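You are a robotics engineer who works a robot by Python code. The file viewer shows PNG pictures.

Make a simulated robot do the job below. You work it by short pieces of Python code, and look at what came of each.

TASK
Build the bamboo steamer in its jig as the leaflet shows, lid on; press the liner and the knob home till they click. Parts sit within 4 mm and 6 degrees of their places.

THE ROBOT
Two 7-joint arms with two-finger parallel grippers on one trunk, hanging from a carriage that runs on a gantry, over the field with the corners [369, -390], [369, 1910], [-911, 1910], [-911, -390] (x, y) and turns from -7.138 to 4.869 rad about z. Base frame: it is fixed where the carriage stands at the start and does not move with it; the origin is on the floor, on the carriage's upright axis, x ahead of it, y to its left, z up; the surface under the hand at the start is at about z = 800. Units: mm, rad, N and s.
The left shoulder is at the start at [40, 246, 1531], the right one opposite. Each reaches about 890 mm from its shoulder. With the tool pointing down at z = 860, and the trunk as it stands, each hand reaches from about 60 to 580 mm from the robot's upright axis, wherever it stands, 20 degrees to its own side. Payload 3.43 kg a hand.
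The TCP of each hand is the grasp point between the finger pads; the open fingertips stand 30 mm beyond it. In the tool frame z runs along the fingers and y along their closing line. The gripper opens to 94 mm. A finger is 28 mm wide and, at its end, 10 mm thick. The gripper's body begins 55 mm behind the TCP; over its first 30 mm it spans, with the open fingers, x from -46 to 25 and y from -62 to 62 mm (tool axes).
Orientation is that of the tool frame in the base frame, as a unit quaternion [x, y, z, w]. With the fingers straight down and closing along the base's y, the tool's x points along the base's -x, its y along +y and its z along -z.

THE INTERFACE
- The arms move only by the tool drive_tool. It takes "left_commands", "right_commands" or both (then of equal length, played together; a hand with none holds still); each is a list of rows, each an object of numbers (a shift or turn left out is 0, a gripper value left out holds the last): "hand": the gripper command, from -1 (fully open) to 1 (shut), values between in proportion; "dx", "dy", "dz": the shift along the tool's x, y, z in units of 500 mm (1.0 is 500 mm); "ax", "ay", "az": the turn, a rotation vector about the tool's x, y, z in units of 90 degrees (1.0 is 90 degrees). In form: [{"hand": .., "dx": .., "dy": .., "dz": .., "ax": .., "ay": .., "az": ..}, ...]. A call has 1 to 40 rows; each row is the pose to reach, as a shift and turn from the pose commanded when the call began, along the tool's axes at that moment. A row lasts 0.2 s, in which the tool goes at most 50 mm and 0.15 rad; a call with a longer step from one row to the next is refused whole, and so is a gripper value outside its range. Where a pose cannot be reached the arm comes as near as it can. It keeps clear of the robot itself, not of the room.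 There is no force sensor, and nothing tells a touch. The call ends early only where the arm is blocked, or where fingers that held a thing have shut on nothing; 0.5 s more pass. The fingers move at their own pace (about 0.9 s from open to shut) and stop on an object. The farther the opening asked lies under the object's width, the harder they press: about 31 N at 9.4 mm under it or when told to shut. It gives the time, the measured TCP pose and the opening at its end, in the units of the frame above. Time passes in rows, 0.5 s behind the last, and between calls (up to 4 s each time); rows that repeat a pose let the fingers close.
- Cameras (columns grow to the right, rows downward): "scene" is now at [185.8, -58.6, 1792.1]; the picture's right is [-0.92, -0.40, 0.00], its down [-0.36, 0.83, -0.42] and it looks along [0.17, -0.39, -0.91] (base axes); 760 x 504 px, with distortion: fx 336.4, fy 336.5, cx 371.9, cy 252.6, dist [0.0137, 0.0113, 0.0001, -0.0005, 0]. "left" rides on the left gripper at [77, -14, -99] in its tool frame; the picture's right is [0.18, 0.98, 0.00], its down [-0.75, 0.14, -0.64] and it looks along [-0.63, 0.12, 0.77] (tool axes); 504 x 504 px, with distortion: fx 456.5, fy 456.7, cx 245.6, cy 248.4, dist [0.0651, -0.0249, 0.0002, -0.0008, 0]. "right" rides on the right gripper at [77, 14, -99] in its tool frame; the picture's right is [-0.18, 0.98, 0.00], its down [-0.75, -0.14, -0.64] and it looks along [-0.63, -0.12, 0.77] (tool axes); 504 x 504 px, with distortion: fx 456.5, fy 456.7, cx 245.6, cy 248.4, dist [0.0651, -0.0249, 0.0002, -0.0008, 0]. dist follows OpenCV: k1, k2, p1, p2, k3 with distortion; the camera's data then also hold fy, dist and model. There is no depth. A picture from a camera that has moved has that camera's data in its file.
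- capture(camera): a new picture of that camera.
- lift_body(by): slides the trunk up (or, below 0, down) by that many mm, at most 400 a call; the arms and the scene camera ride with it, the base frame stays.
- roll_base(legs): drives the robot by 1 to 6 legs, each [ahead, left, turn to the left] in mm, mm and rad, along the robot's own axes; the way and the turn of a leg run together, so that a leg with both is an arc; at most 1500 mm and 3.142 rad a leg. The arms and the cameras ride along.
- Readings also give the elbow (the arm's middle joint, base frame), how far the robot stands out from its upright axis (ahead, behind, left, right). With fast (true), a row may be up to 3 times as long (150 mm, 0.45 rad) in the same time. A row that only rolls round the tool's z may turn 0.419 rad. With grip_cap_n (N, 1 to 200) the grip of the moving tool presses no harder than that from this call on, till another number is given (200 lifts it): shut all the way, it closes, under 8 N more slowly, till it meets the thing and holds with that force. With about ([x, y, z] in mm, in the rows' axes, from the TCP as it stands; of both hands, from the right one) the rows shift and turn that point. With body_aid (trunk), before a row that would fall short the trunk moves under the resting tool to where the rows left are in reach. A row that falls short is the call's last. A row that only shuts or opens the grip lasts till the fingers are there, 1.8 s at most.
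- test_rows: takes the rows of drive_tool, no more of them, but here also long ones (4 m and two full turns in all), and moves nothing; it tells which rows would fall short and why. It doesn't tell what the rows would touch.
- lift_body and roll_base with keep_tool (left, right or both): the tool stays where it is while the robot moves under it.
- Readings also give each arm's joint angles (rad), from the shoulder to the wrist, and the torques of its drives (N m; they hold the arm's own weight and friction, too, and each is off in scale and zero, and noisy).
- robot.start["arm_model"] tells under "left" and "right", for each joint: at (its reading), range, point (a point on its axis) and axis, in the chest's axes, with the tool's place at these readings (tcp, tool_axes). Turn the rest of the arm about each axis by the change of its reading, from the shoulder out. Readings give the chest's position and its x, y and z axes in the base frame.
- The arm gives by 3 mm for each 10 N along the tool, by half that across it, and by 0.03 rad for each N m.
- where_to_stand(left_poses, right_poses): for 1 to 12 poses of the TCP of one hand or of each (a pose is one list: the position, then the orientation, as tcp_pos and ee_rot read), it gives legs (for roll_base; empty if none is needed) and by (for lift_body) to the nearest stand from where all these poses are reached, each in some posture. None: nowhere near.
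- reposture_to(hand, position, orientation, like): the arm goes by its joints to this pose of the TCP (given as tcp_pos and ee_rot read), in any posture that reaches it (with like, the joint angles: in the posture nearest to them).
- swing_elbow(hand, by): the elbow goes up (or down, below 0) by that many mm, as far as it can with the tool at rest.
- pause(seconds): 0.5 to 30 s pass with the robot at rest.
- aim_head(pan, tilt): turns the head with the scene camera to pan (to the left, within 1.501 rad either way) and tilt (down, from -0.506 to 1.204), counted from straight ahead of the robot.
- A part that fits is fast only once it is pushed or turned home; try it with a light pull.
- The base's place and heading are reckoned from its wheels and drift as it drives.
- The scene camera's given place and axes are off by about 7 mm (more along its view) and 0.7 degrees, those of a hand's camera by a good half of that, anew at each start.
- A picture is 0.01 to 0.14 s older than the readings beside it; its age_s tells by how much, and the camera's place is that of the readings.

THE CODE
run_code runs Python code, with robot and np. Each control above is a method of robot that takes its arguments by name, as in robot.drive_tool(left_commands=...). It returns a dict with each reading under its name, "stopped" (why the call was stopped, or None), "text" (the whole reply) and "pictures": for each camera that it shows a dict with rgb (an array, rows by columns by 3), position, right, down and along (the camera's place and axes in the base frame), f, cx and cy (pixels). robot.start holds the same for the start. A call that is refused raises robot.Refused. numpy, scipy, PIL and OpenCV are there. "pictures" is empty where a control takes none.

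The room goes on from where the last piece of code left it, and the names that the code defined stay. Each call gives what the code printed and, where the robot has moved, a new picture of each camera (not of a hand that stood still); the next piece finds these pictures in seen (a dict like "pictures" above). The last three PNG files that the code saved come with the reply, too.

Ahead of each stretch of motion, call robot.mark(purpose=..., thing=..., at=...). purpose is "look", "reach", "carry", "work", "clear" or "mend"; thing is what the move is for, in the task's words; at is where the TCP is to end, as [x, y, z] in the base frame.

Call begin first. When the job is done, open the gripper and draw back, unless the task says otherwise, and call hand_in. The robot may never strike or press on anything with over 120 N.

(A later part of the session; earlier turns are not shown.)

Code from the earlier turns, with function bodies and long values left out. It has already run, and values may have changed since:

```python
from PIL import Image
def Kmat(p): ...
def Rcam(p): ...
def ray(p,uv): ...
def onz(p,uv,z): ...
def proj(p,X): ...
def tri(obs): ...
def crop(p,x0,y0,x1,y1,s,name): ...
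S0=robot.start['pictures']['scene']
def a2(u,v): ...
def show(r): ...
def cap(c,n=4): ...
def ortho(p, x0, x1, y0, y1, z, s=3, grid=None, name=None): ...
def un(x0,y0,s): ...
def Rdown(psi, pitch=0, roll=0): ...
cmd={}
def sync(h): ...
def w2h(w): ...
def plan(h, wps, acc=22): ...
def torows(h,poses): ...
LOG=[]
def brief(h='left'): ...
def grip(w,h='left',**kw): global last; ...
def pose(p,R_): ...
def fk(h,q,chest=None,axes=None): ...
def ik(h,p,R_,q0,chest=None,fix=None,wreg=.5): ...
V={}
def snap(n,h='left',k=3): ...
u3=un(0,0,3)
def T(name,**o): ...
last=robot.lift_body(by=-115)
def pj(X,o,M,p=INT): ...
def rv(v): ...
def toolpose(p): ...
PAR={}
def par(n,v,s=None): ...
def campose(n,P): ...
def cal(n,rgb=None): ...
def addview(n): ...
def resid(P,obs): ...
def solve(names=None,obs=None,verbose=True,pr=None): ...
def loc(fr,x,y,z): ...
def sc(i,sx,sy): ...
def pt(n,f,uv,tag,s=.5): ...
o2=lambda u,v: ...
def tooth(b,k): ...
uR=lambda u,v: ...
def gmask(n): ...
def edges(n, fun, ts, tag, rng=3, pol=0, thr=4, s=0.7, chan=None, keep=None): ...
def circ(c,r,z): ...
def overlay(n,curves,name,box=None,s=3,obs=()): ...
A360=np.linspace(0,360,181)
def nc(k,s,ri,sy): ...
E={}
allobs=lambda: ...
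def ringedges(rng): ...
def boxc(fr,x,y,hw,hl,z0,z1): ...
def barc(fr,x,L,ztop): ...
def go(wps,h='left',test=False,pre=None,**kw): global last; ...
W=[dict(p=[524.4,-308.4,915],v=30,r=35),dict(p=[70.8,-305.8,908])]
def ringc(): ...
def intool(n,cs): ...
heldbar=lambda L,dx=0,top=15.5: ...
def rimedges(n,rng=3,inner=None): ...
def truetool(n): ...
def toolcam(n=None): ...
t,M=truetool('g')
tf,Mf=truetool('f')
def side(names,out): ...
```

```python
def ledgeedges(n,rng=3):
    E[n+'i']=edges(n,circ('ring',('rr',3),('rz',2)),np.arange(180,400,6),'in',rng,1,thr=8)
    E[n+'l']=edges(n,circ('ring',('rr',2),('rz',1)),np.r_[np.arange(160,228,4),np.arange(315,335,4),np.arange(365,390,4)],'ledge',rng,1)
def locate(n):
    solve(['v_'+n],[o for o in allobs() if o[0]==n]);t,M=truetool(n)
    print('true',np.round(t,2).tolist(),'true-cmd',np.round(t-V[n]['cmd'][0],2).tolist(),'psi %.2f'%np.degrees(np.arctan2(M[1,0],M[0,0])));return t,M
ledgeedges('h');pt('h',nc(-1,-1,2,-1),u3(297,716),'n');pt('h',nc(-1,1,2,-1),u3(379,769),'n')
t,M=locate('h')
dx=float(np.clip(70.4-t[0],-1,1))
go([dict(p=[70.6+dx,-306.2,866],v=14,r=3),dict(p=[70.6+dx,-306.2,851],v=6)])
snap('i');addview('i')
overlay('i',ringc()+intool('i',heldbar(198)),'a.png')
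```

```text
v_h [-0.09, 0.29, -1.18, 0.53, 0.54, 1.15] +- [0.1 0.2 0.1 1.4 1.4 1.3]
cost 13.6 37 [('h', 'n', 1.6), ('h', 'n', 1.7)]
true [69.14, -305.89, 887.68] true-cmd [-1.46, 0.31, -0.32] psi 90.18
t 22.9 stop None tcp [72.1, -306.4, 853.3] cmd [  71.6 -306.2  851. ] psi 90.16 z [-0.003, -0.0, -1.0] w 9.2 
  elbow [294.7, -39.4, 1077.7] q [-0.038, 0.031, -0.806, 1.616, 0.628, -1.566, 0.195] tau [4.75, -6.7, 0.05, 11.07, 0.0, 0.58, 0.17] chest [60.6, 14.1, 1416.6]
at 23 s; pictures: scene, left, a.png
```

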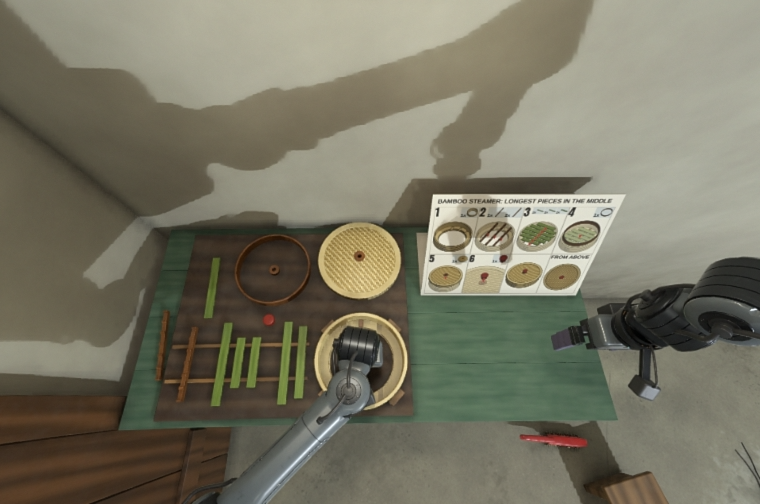

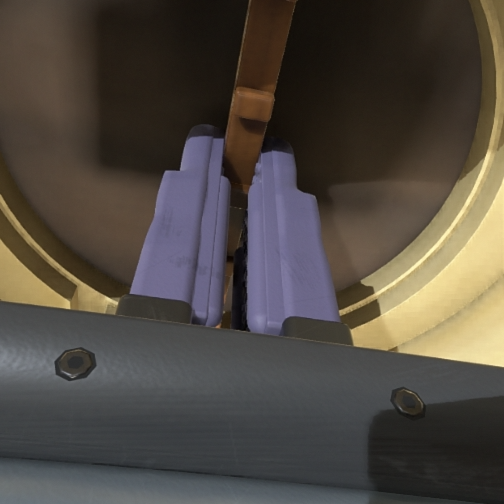

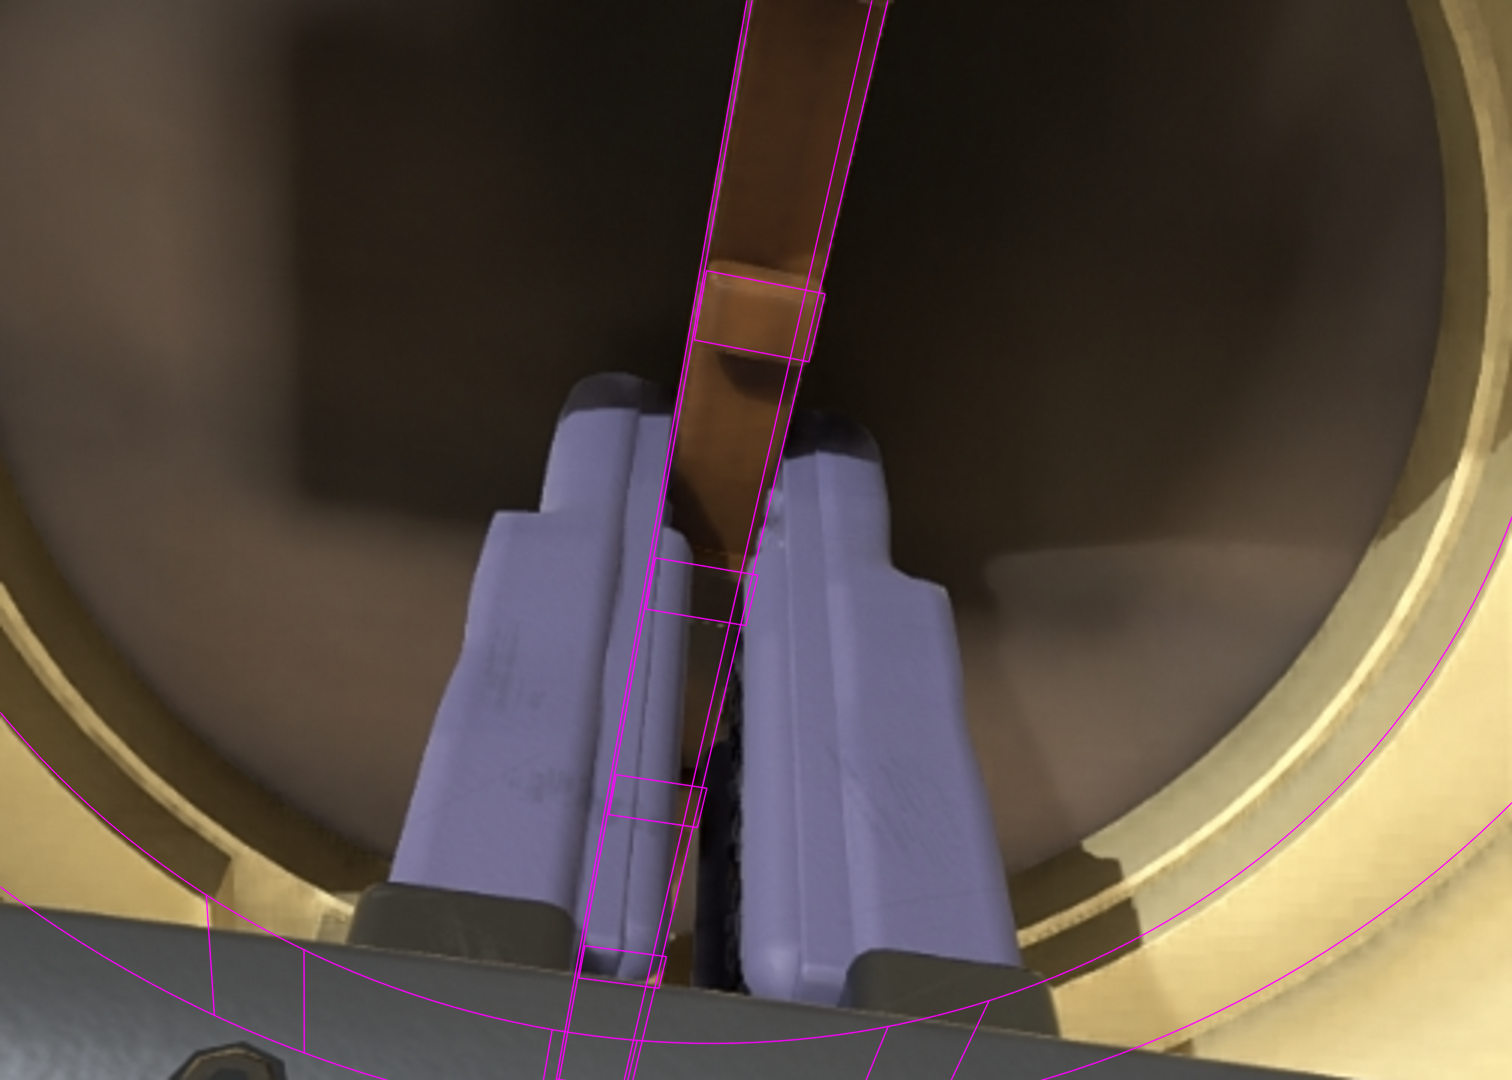

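```python
ledgeedges('i');t,M=locate('i')
robot.mark(purpose="clear",thing="long bar",at=[71.6,-306.2,918])
grip(24)
snap('i2');addview('i2')
robot.mark(purpose="reach",thing="short bar",at=[489.4,-308.5,851])
go([dict(p=[71.6,-306.2,922],v=35,r=25),dict(p=[489.6,-308.5,905],w=27,r=30),dict(p=[489.6,-308.5,851],v=15)])
snap('j');addview('j');S6=cap('scene',4)
overlay('j',barc(PAR['rack'],PAR['sx'][5],171,834.4)+barc(PAR['bar3'],0,171,813.7),'a.png')
crop(S6,305,305,420,420,9,'b.png')
```

```text
v_i [-0.39, 0.91, -0.47, 0.79, 0.77, -0.01] +- [0.2 0.2 0.1 1.5 1.4 1.5]
cost 4.1 24 []
true [71.23, -305.01, 852.47] true-cmd [-0.37, 1.19, 1.47] psi 90.08
t 23.6 stop None tcp [71.2, -305.1, 851.2] cmd [  71.6 -306.2  851. ] psi 90.16 z [-0.0, 0.006, -1.0] w 23.9 
  elbow [291.4, -36.0, 1074.4] q [-0.042, 0.028, -0.803, 1.609, 0.627, -1.559, 0.194] tau [4.41, -9.25, 0.32, 12.34, 0.18, 0.05, 0.11] chest [60.3, 14.0, 1416.3]
t 27.4 stop None tcp [489.1, -309.0, 851.8] cmd [ 489.6 -308.5  851. ] psi 90.16 z [-0.001, 0.004, -1.0] w 27.2 
  elbow [297.4, -16.3, 1075.0] q [-0.119, -0.066, 0.468, 1.7, 0.597, -1.566, -1.052] tau [4.26, 4.95, 0.46, 13.28, 0.08, 0.06, 0.03] chest [59.9, 15.3, 1415.4]
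at 27 s; pictures: scene, left, a.png, b.png
```

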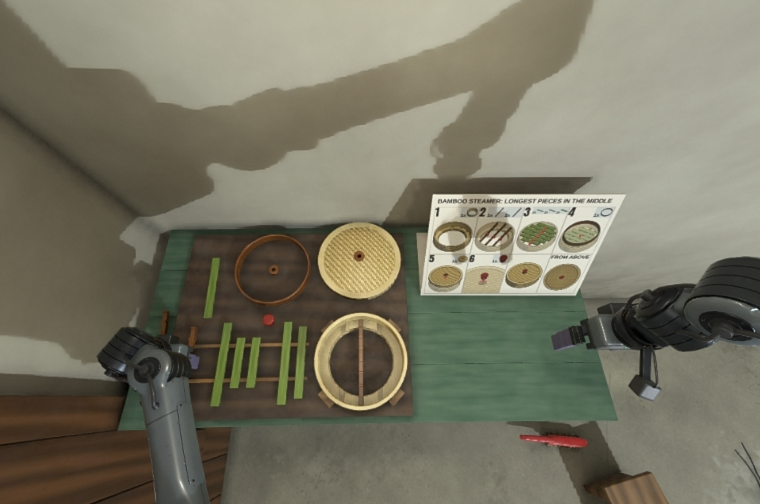

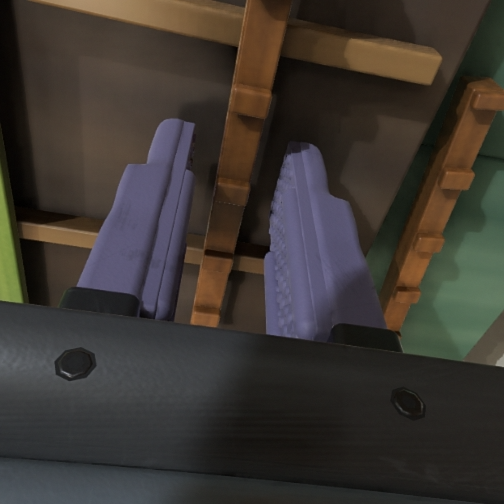

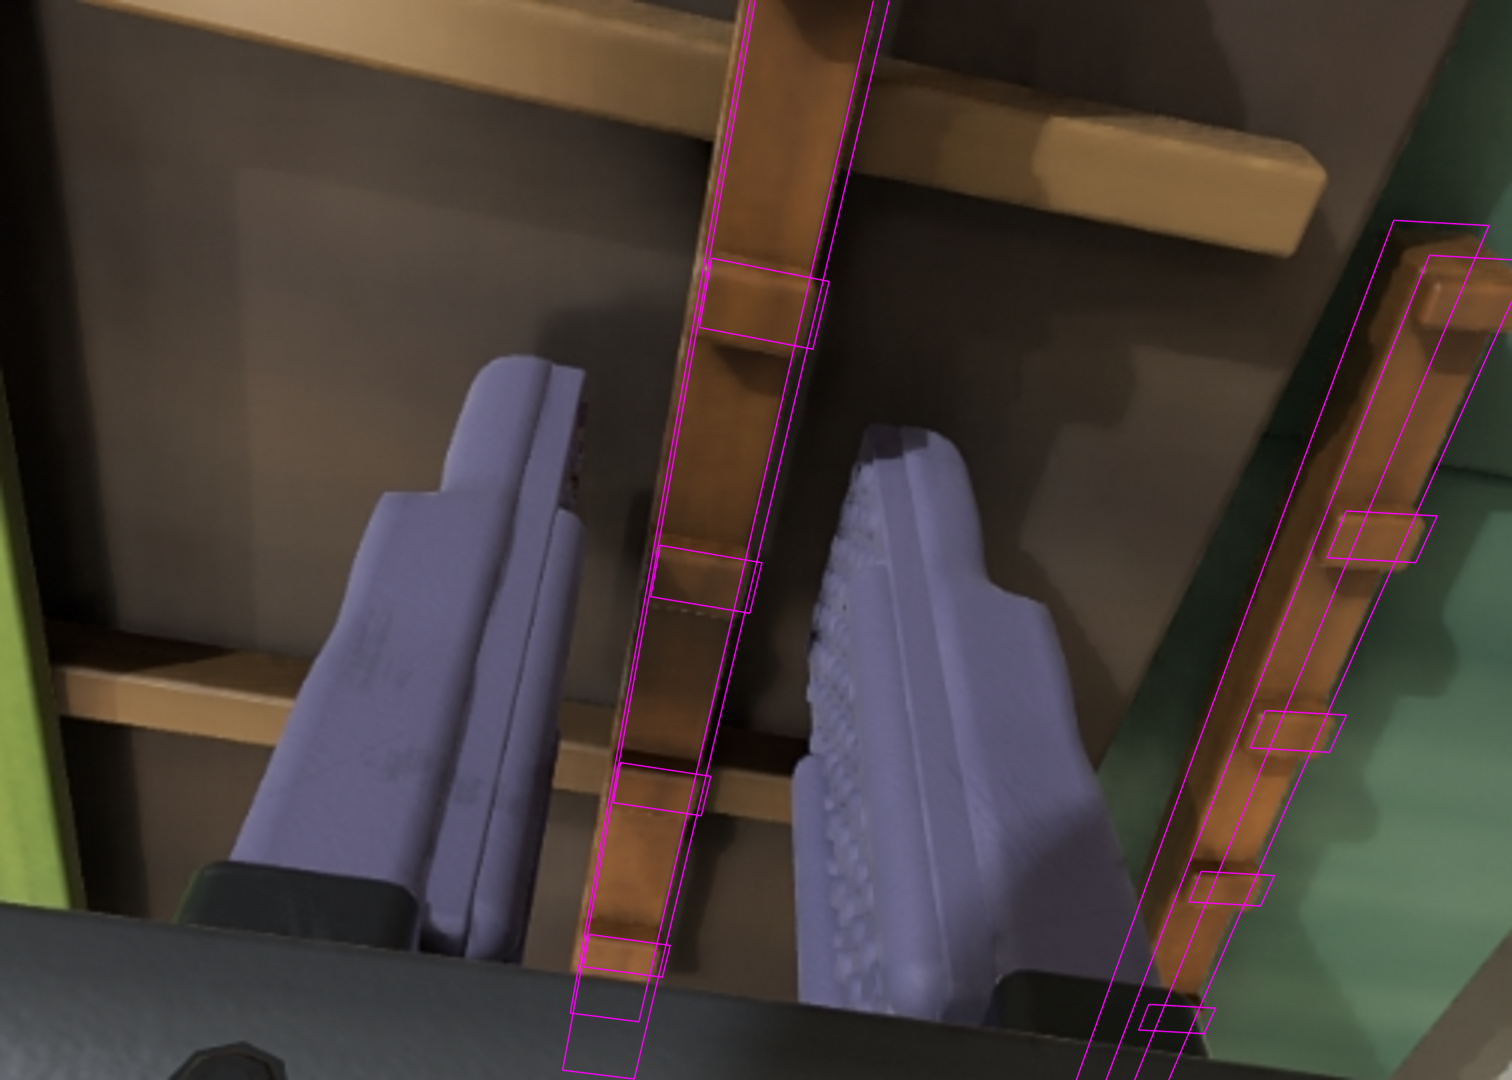

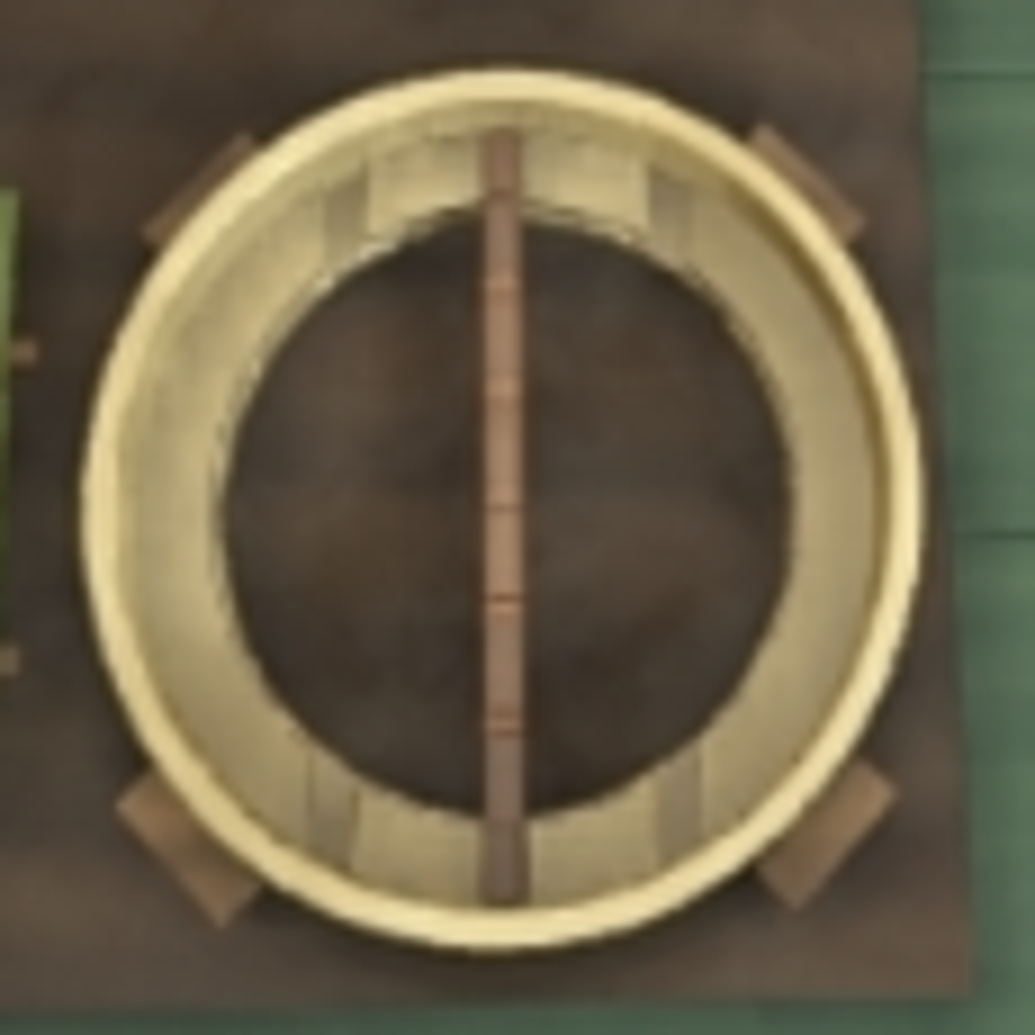

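```python
for b,d in[(5,{2:(756,308),3:(699,583),4:(656,793)}),(7,{1:(1372,542),2:(1289,735),3:(1224,892)})]:
    for k,uv in d.items(): pt('j',tooth(b,k),u3(*uv),'b%d %s'%(b,k))
t,M=locate('j');print('bar in tool',(tooth(5,3)(PAR)-t)@M)
robot.mark(purpose="carry",thing="short bar",at=[25.6,-305.7,852])
go([dict(p=[489.6,-308.5,918],v=30,r=35),dict(p=[38,-306.7,918],r=16),dict(p=[35,-306.7,888],v=20,r=8),dict(p=[26.5,-306.7,865],v=12)],pre=0)
snap('k');addview('k');ledgeedges('k');t,M=locate('k')
overlay('k',ringc()+intool('k',heldbar(171,.5,16.5))+barc(PAR['ring'],0,198,837),'a.png',obs=E.values())
```

```text
v_j [0.54, 0.6, 0.09, 0.93, 0.04, 1.63] +- [0.1 0.1 0.2 1.4 1.3 1.1]
cost 4.2 18 []
true [489.71, -308.19, 851.6] true-cmd [0.11, 0.31, 0.6] psi 90.18
bar in tool [[-0.2 -0.2 17.2]]
t 32.1 stop None tcp [27.2, -305.7, 864.5] cmd [  26.5 -306.7  865. ] psi 90.16 z [-0.003, -0.0, -1.0] w 9.1 
  elbow [277.2, -59.1, 1078.1] q [0.028, -0.017, -0.892, 1.562, 0.585, -1.595, 0.325] tau [5.06, -10.55, 0.64, 13.59, 0.05, 0.02, -0.04] chest [60.0, 15.4, 1415.7]
v_k [-0.54, 0.42, -0.65, 0.72, 1.01, 0.21] +- [0.1 0.4 0.3 1.5 1.4 1.5]
cost 7.9 16 [('k', 'in', 1.9)]
true [25.91, -305.69, 864.53] true-cmd [-0.59, 1.01, -0.47] psi 90.12
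at 32 s; pictures: scene, left, a.png
```

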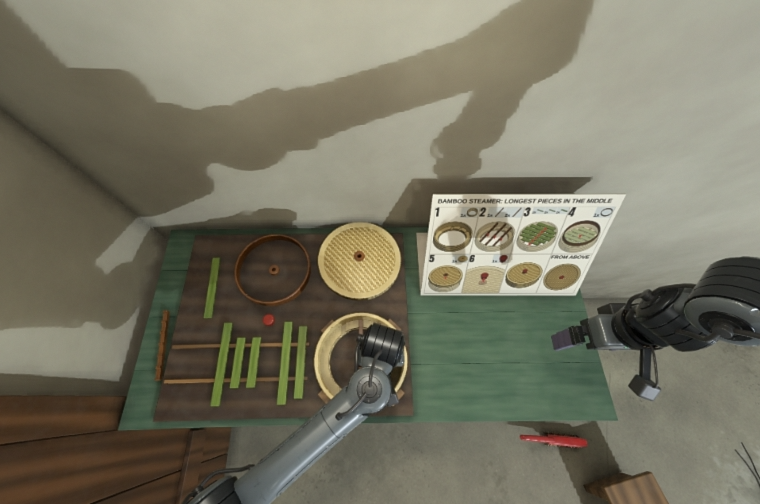

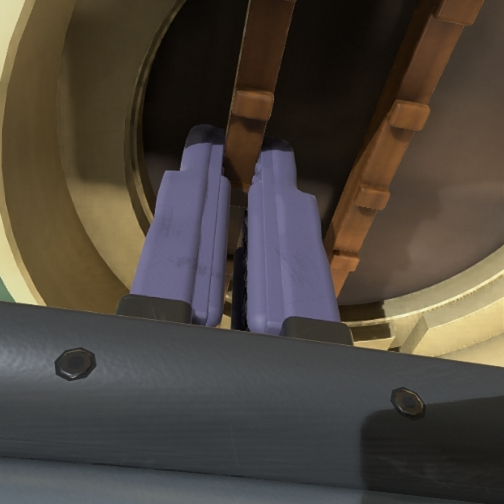

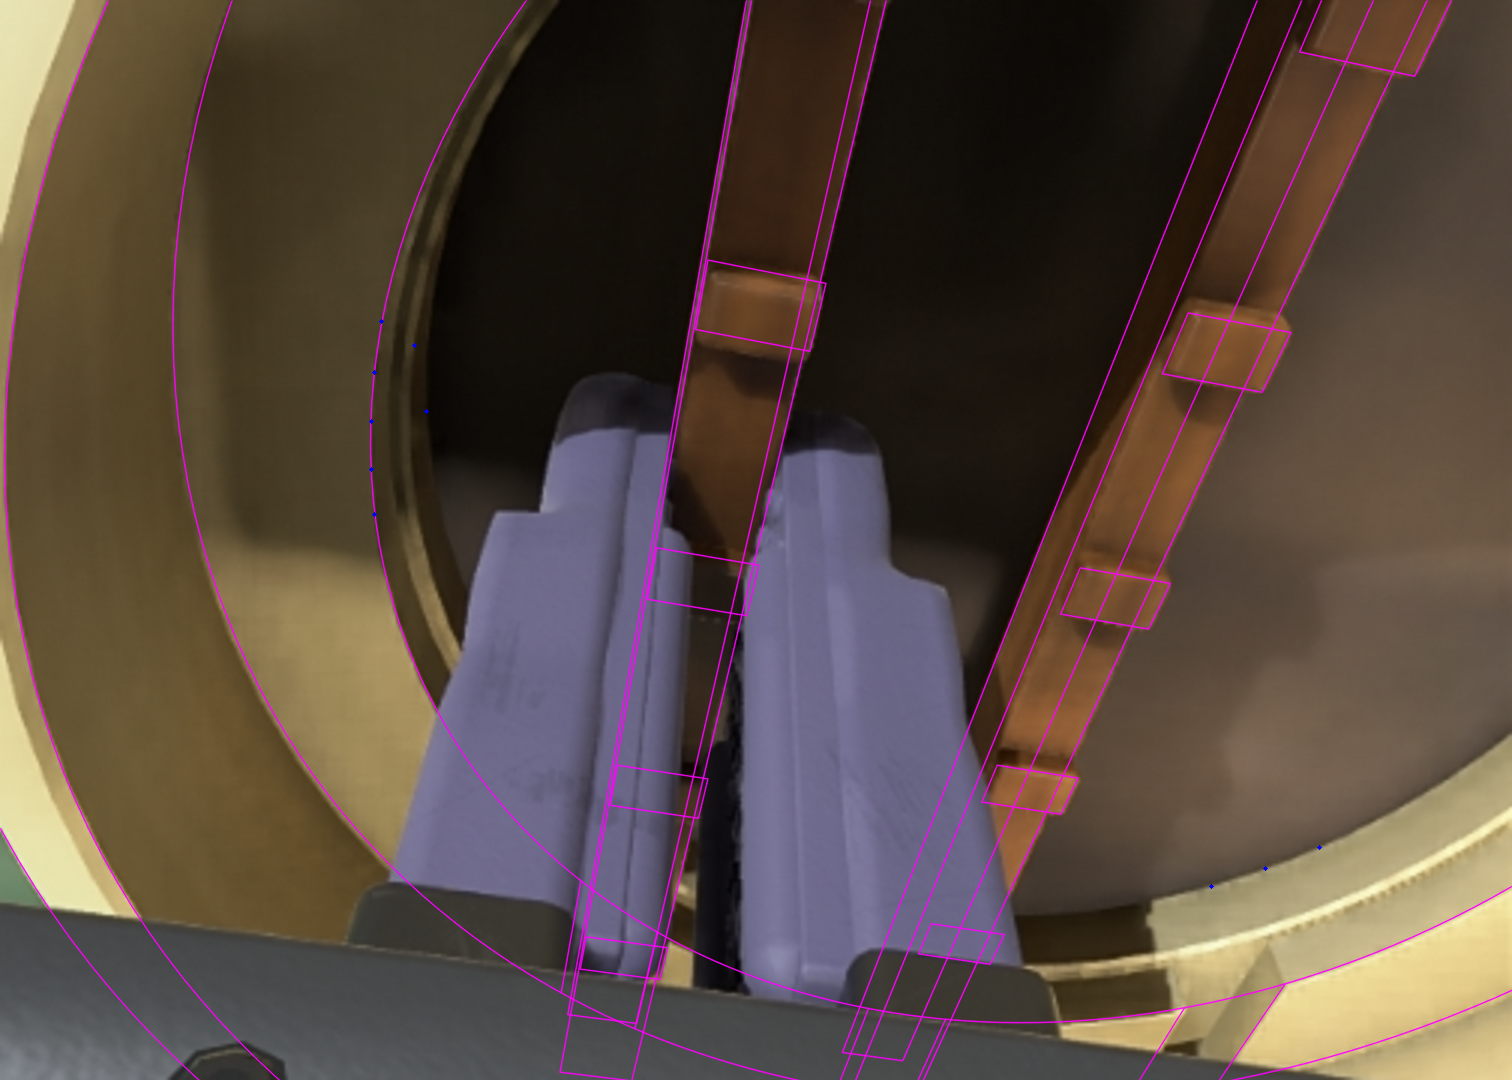

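```python
go([dict(p=[26.2,-306.5,853.5],v=6)])
snap('l');addview('l');ledgeedges('l');t,M=locate('l')
overlay('l',ringc()+barc(PAR['ring'],-45,171,837)+barc(PAR['ring'],0,198,837),'a.png',obs=E.values())
# wall position
c=cal('S5');print(onz(c,[(141,215)],800))
print(tri([(cal('d'),u3(1205,225)),(cal('e'),u3(1367,452))]))
for n,a,b in (('d',(1205,225),(1512,650)),('e',(1367,452),(1512,660))):
    c=cal(n);nn=np.cross(*ray(c,[u3(*a),u3(*b)]));nn/=np.linalg.norm(nn);print(np.round(nn,4).tolist(),nn@c['position'],onz(c,u3(*a),800))
c=cal('S5');print(c['position'],onz(c,[(141,215),(0,100),(0,397),(40,397)],800))
print(S0['position'],onz(S0,[(318,182),(270,0),(258,276),(0,22)],800))
```

```text
t 32.8 stop None tcp [25.6, -306.1, 854.1] cmd [  26.2 -306.5  853.5] psi 90.16 z [-0.004, 0.001, -1.0] w 9.1 
  elbow [272.7, -53.9, 1076.9] q [0.016, -0.033, -0.871, 1.529, 0.574, -1.56, 0.314] tau [4.59, -10.75, -0.37, 10.99, 0.05, 0.28, 0.09] chest [60.0, 15.4, 1415.7]
v_l [-0.31, 0.18, -0.25, 0.18, 0.42, 0.09] +- [0.1 0.4 0.2 1.5 1.4 1.5]
cost 1.3 21 []
true [25.83, -306.11, 853.54] true-cmd [-0.37, 0.39, 0.04] psi 90.08
[ 726.9 -737.2  800. ]
(array([ 635.7, -236.1,  787.4]), [0.0, 0.0])
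[-0.5846, -0.8113, 0.0034] -177.43415278222525 [ 630.9 -232.5  800. ]
[-0.5965, -0.8026, -0.0093] -197.0275219929396 [ 628.3 -230.8  800. ]
[  46.9 -211.4 1682. ] [[  726.9  -737.2   800. ]
 [ 1302.8 -1194.5   800. ]
 [  911.5  -248.6   800. ]
 [  824.   -244.6   800. ]]
[ 185.8  -58.6 1792.1] [[  661.8  -659.6   800. ]
 [ 1376.5 -1529.2   800. ]
 [  666.7  -262.8   800. ]
 [ 2343.8  -852.4   800. ]]
at 33 s; pictures: scene, left, a.png
```

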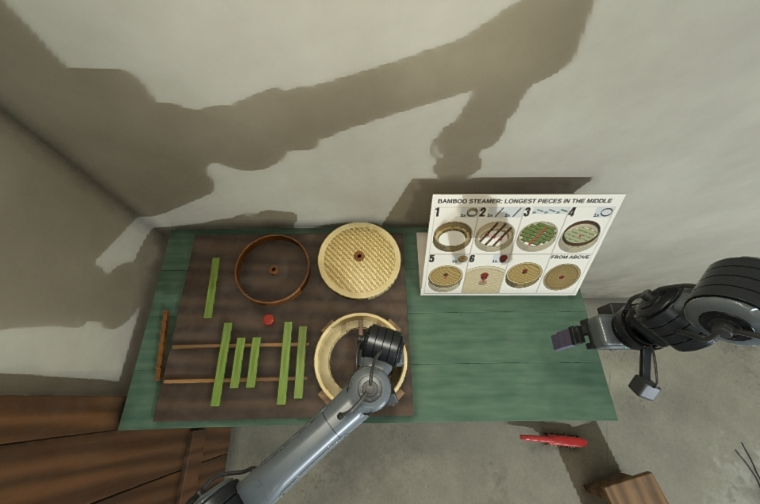

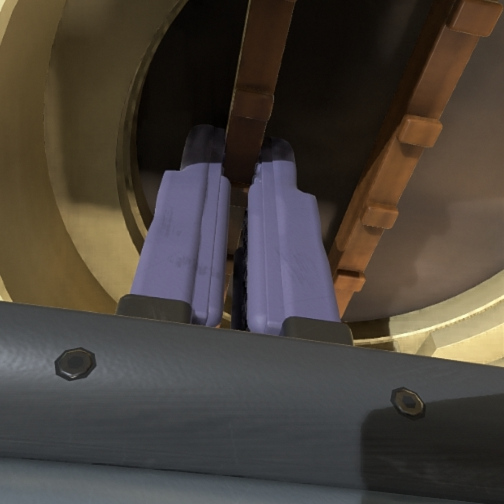

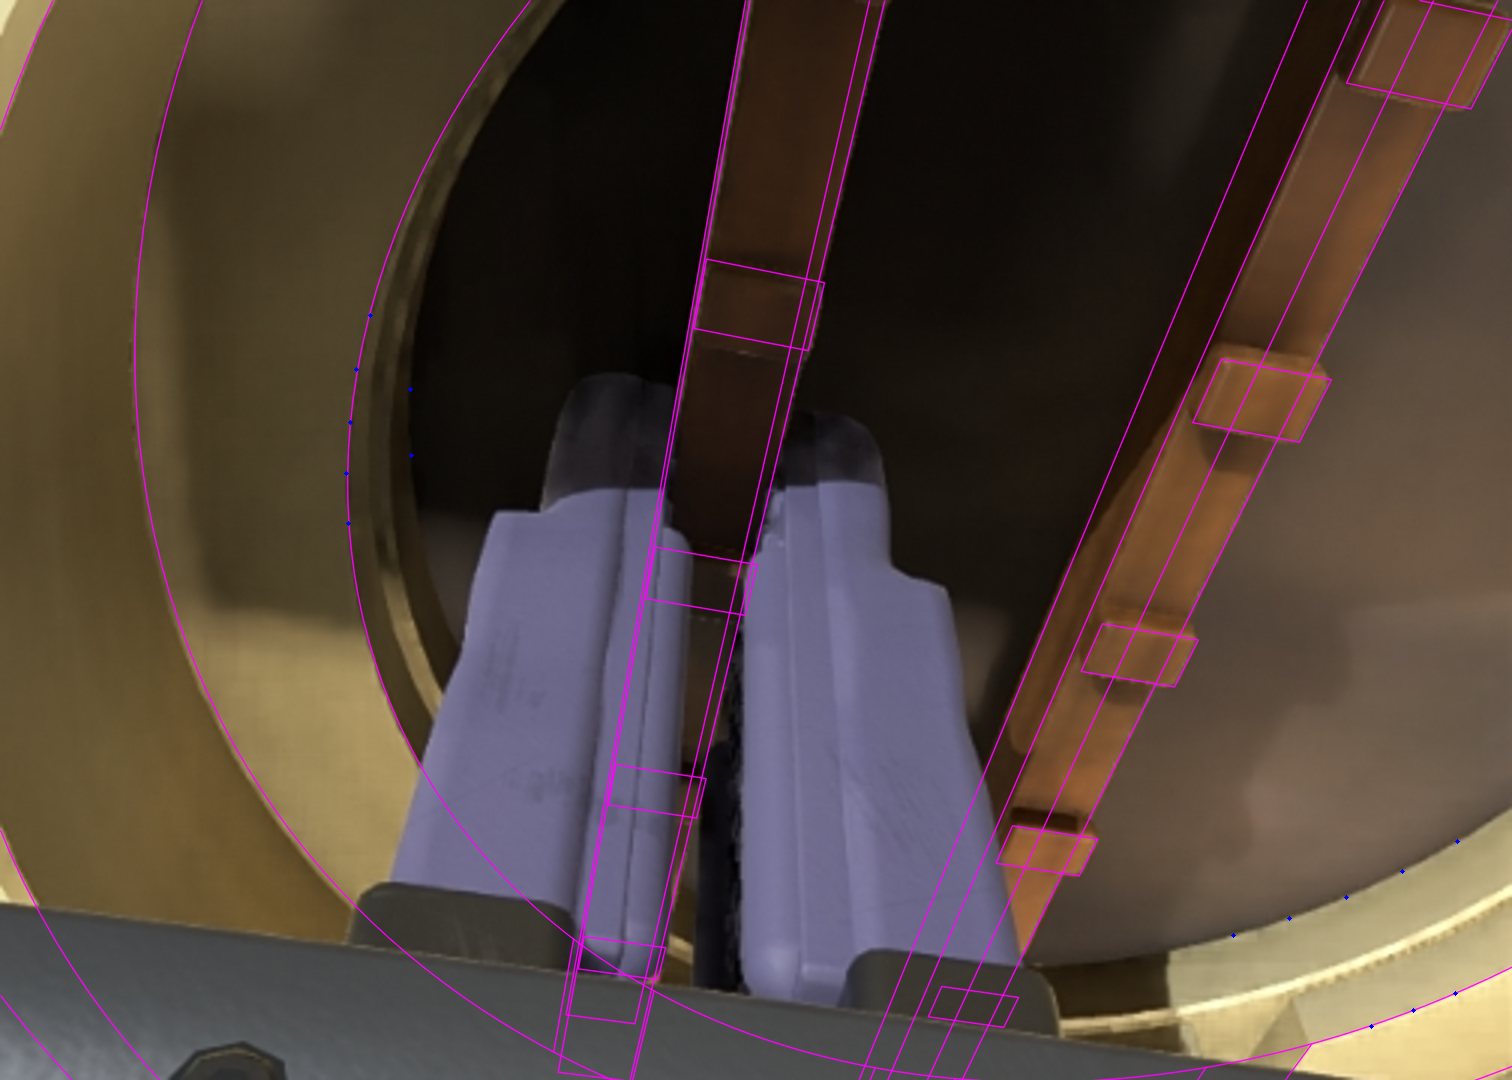

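```python
print(onz(cal('e'),[u3(1005,75),u3(838,640),u3(742,985)],809))
print(onz(cal('d'),[u3(906,0),u3(805,420),u3(667,982)],809))
print(onz(cal('j'),[u3(1470,0),u3(1262,435),u3(1100,750)],809))
solve(None,allobs(),pr=['mount','ring','rr','rz','notch','rack','sx','sz','bz','bar3','slat6'])
```

```text
[[ 548.5 -184.5  809. ]
 [ 548.7 -279.3  809. ]
 [ 550.1 -375.7  809. ]]
[[ 549.  -199.3  809. ]
 [ 549.5 -293.5  809. ]
 [ 549.6 -512.4  809. ]]
[[ 548.4 -250.9  809. ]
 [ 549.  -293.5  809. ]
 [ 548.  -339.7  809. ]]
mount [-3.28, 4.73, 2.77, 8.46, 0.36, -6.11] +- [0.4 0.3 0.6 1.2 1.6 1.2]
rack [350.0, -308.8, 0.12] +- [0.  0.5 0.1]
sx [-130.89, -92.72, -16.73, 21.3, 59.21, 139.33, 174.24] +- [0.4 0.4 0.4 0.4 0.4 0.3 0.3]
sz [822.87, 812.89] +- [0.8 1.1]
bz [834.48, 813.41] +- [0.8 0.9]
bar3 [571.33, -357.43, 7.28] +- [0.4 0.7 0.1]
slat6 [472.24, -505.45, 2.61] +- [0.9 1.  0.5]
ring [70.75, -305.76, 0.01] +- [0.3 0.5 0.1]
rr [107.73, 99.88, 80.36, 78.1] +- [0.2 0.3 0.2 0.2]
rz [869.16, 830.13, 810.4] +- [0.7 0.8 0.8]
notch [45.03, 5.9] +- [0.1 0.1]
cost 82.0 635 [('d', 'b7 n', 0.8), ('e', 'b7 n', 0.9), ('b', 'n1 1 2', 0.9), ('g', 'n', 0.8), ('g', 'n', 1.1), ('h', 'n', 1.6), ('h', 'n', 1.7), ('k', 'in', 2.0)]
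at 33 s; pictures: none, as the robot has not moved
```

```python
robot.mark(purpose="clear",thing="short bar",at=[26,-306,922])
grip(22)
robot.mark(purpose="reach",thing="second short bar",at=[572,-357.3,832.5])
W=[dict(p=[26.2,-306.5,922],v=35,r=25),dict(p=[572.2,-357.3,895],R=Rdown(97.2),w=19,r=30),dict(p=[572.2,-357.3,850],v=18)]
go(W+[dict(p=[572.2,-357.3,832])],test=True)
go(W)
snap('m');addview('m');S6=cap('scene',4)
overlay('m',barc(PAR['bar3'],0,171,813.5),'a.png')
crop(S6,305,305,420,420,9,'b.png')
```

```text
t 33.6 stop None tcp [26.9, -307.2, 852.9] cmd [  26.2 -306.5  853.5] psi 90.16 z [-0.004, 0.001, -1.0] w 22.2 
  elbow [268.4, -53.7, 1079.9] q [0.016, -0.033, -0.869, 1.525, 0.572, -1.559, 0.312] tau [4.46, -11.62, -0.07, 12.49, 0.2, 0.01, 0.05] chest [59.9, 15.4, 1415.6]
19 every row is in reach
t 37.8 stop None tcp [572.6, -357.4, 850.2] cmd [ 572.2 -357.3  850. ] psi 96.97 z [-0.009, 0.005, -1.0] w 19.4 
  elbow [340.4, -86.8, 1084.7] q [0.105, 0.058, 0.632, 1.419, 0.431, -1.541, -0.929] tau [6.96, 10.01, -0.39, 12.88, 0.01, 0.08, 0.15] chest [60.1, 16.0, 1416.8]
at 38 s; pictures: scene, left, a.png, b.png
```

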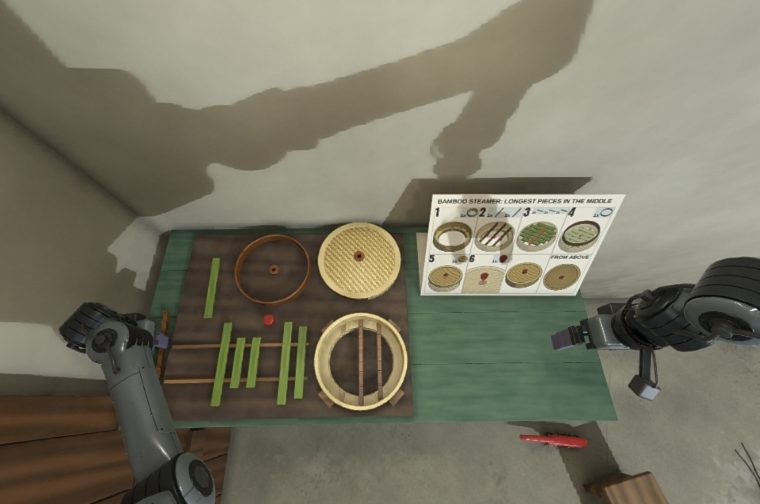

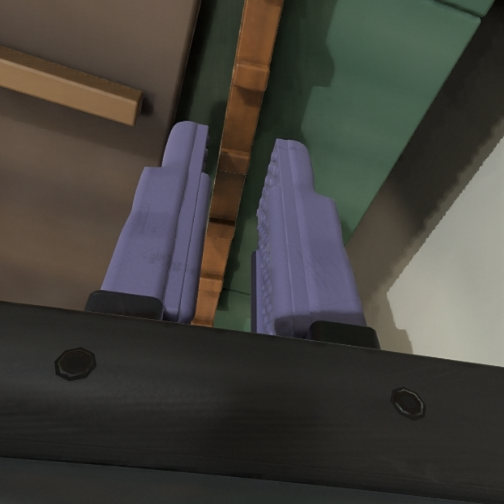

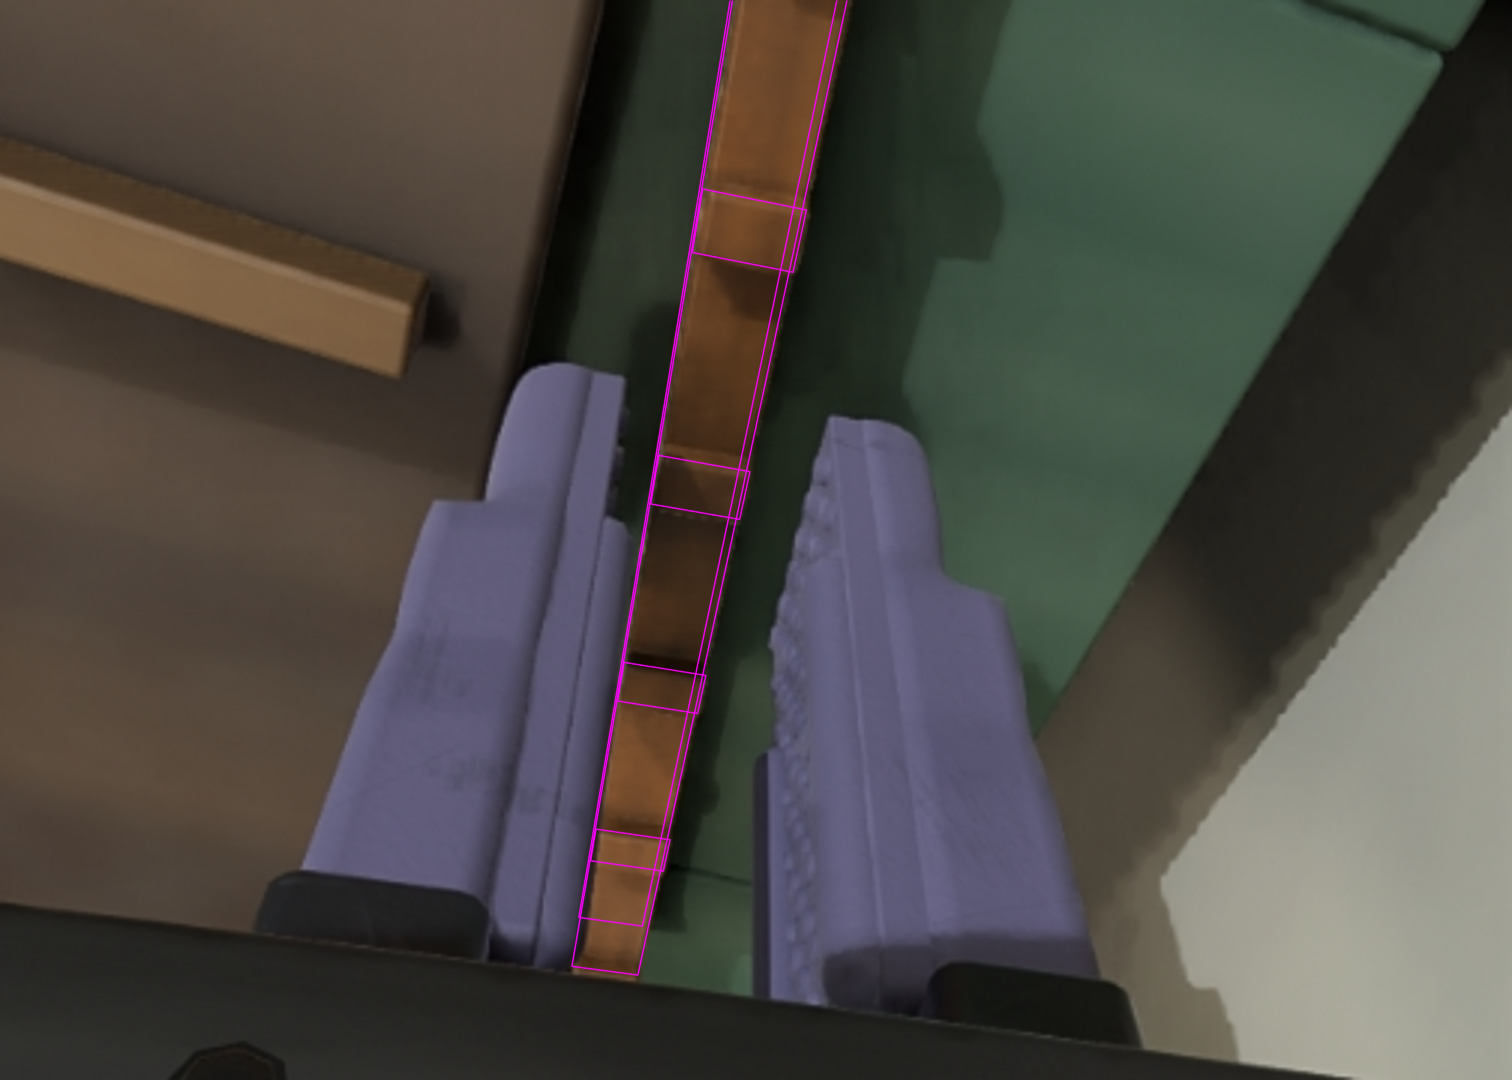

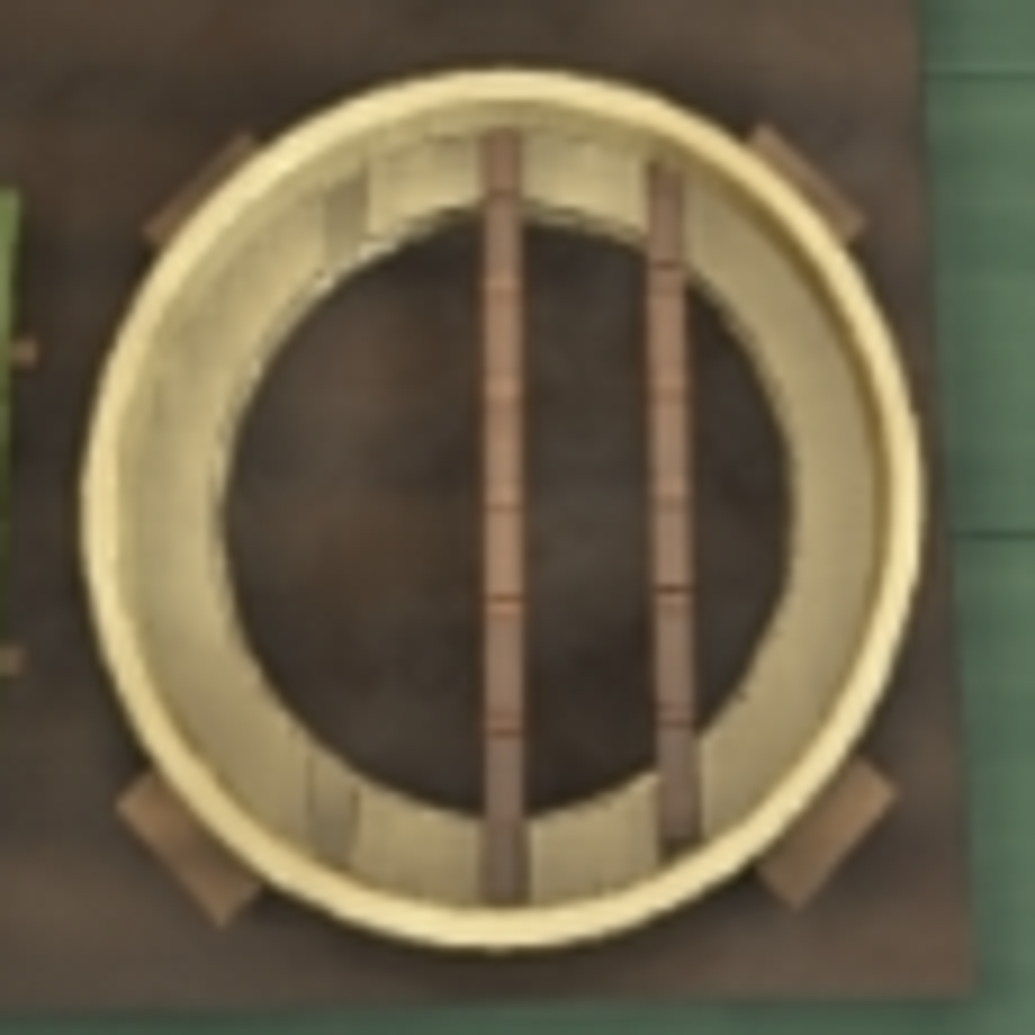

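```python
go([dict(p=[572.2,-357.3,832],v=10)])
snap('n');addview('n')
if abs(last['left_tcp_pos'][2]-832)<2 and not last['stopped']:
    robot.mark(purpose="carry",thing="second short bar",at=[115.8,-305.7,855])
    go([dict(p=[572.2,-357.3,918],v=30,r=35),dict(p=[104,-306,922],R=Rdown(90),r=16),dict(p=[106,-306,890],v=20,r=8),dict(p=[115,-306,867],v=12)],pre=0)
    snap('o');addview('o');ledgeedges('o');t,M=locate('o')
    overlay('o',ringc()+intool('o',heldbar(171,0,18.5))+barc(PAR['ring'],0,198,837.6)+barc(PAR['ring'],-45,171,837.6),'a.png',obs=E.values())
```

```text
t 38.6 stop None tcp [571.3, -357.0, 830.0] cmd [ 572.2 -357.3  832. ] psi 96.89 z [-0.006, 0.002, -1.0] w 19.4 
  elbow [338.3, -91.9, 1083.7] q [0.12, 0.045, 0.656, 1.361, 0.412, -1.485, -0.932] tau [7.21, 9.05, -0.25, 11.28, 0.06, 0.06, 0.01] chest [60.1, 15.9, 1416.8]
at 39 s; pictures: scene, left
```

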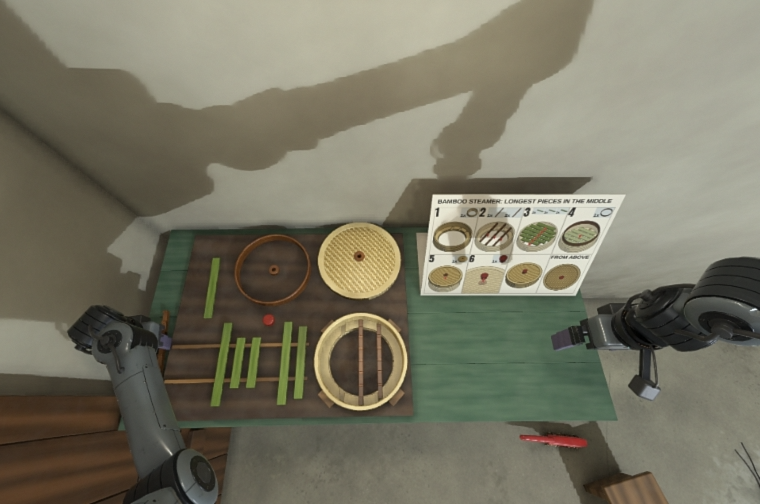

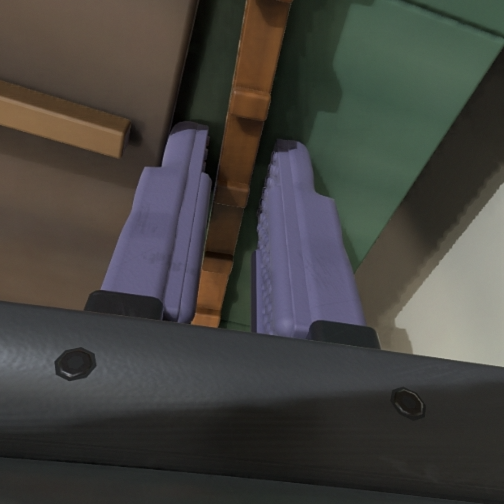

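```python
print(toolpose(V['n'])[0])
overlay('n',barc(PAR['bar3'],0,171,813.5),'b.png')
robot.mark(purpose="carry",thing="second short bar",at=[115.8,-305.7,855])
go([dict(p=[572.2,-357.3,918],v=30,r=35),dict(p=[104,-306,922],R=Rdown(90),r=16),dict(p=[106,-306,890],v=20,r=8),dict(p=[115,-306,867],v=12)],pre=0)
snap('o');addview('o');ledgeedges('o');t,M=locate('o')
overlay('o',ringc()+intool('o',heldbar(171,0,17.5))+barc(PAR['ring'],0,198,837.6)+barc(PAR['ring'],-45,171,837.6),'a.png',obs=E.values())
```

```text
[ 571.4 -356.6  830.3]
t 44.1 stop None tcp [115.5, -305.2, 866.4] cmd [ 115. -306.  867.] psi 89.84 z [-0.001, 0.001, -1.0] w 8.9 
  elbow [322.3, -14.4, 1079.9] q [-0.127, 0.105, -0.646, 1.768, 0.251, -1.604, 0.414] tau [4.55, -5.47, 0.11, 12.83, 0.26, -0.07, 0.15] chest [60.7, 15.2, 1415.1]
v_o [-0.18, 0.38, -0.12, 0.22, 0.41, -0.19] +- [0.2 0.3 0.4 1.5 1.5 1.5]
cost 4.9 19 [('o', 'ledge', 0.9)]
true [115.07, -304.56, 866.54] true-cmd [0.07, 1.44, -0.46] psi 89.86
at 44 s; pictures: scene, left, b.png, a.png
```

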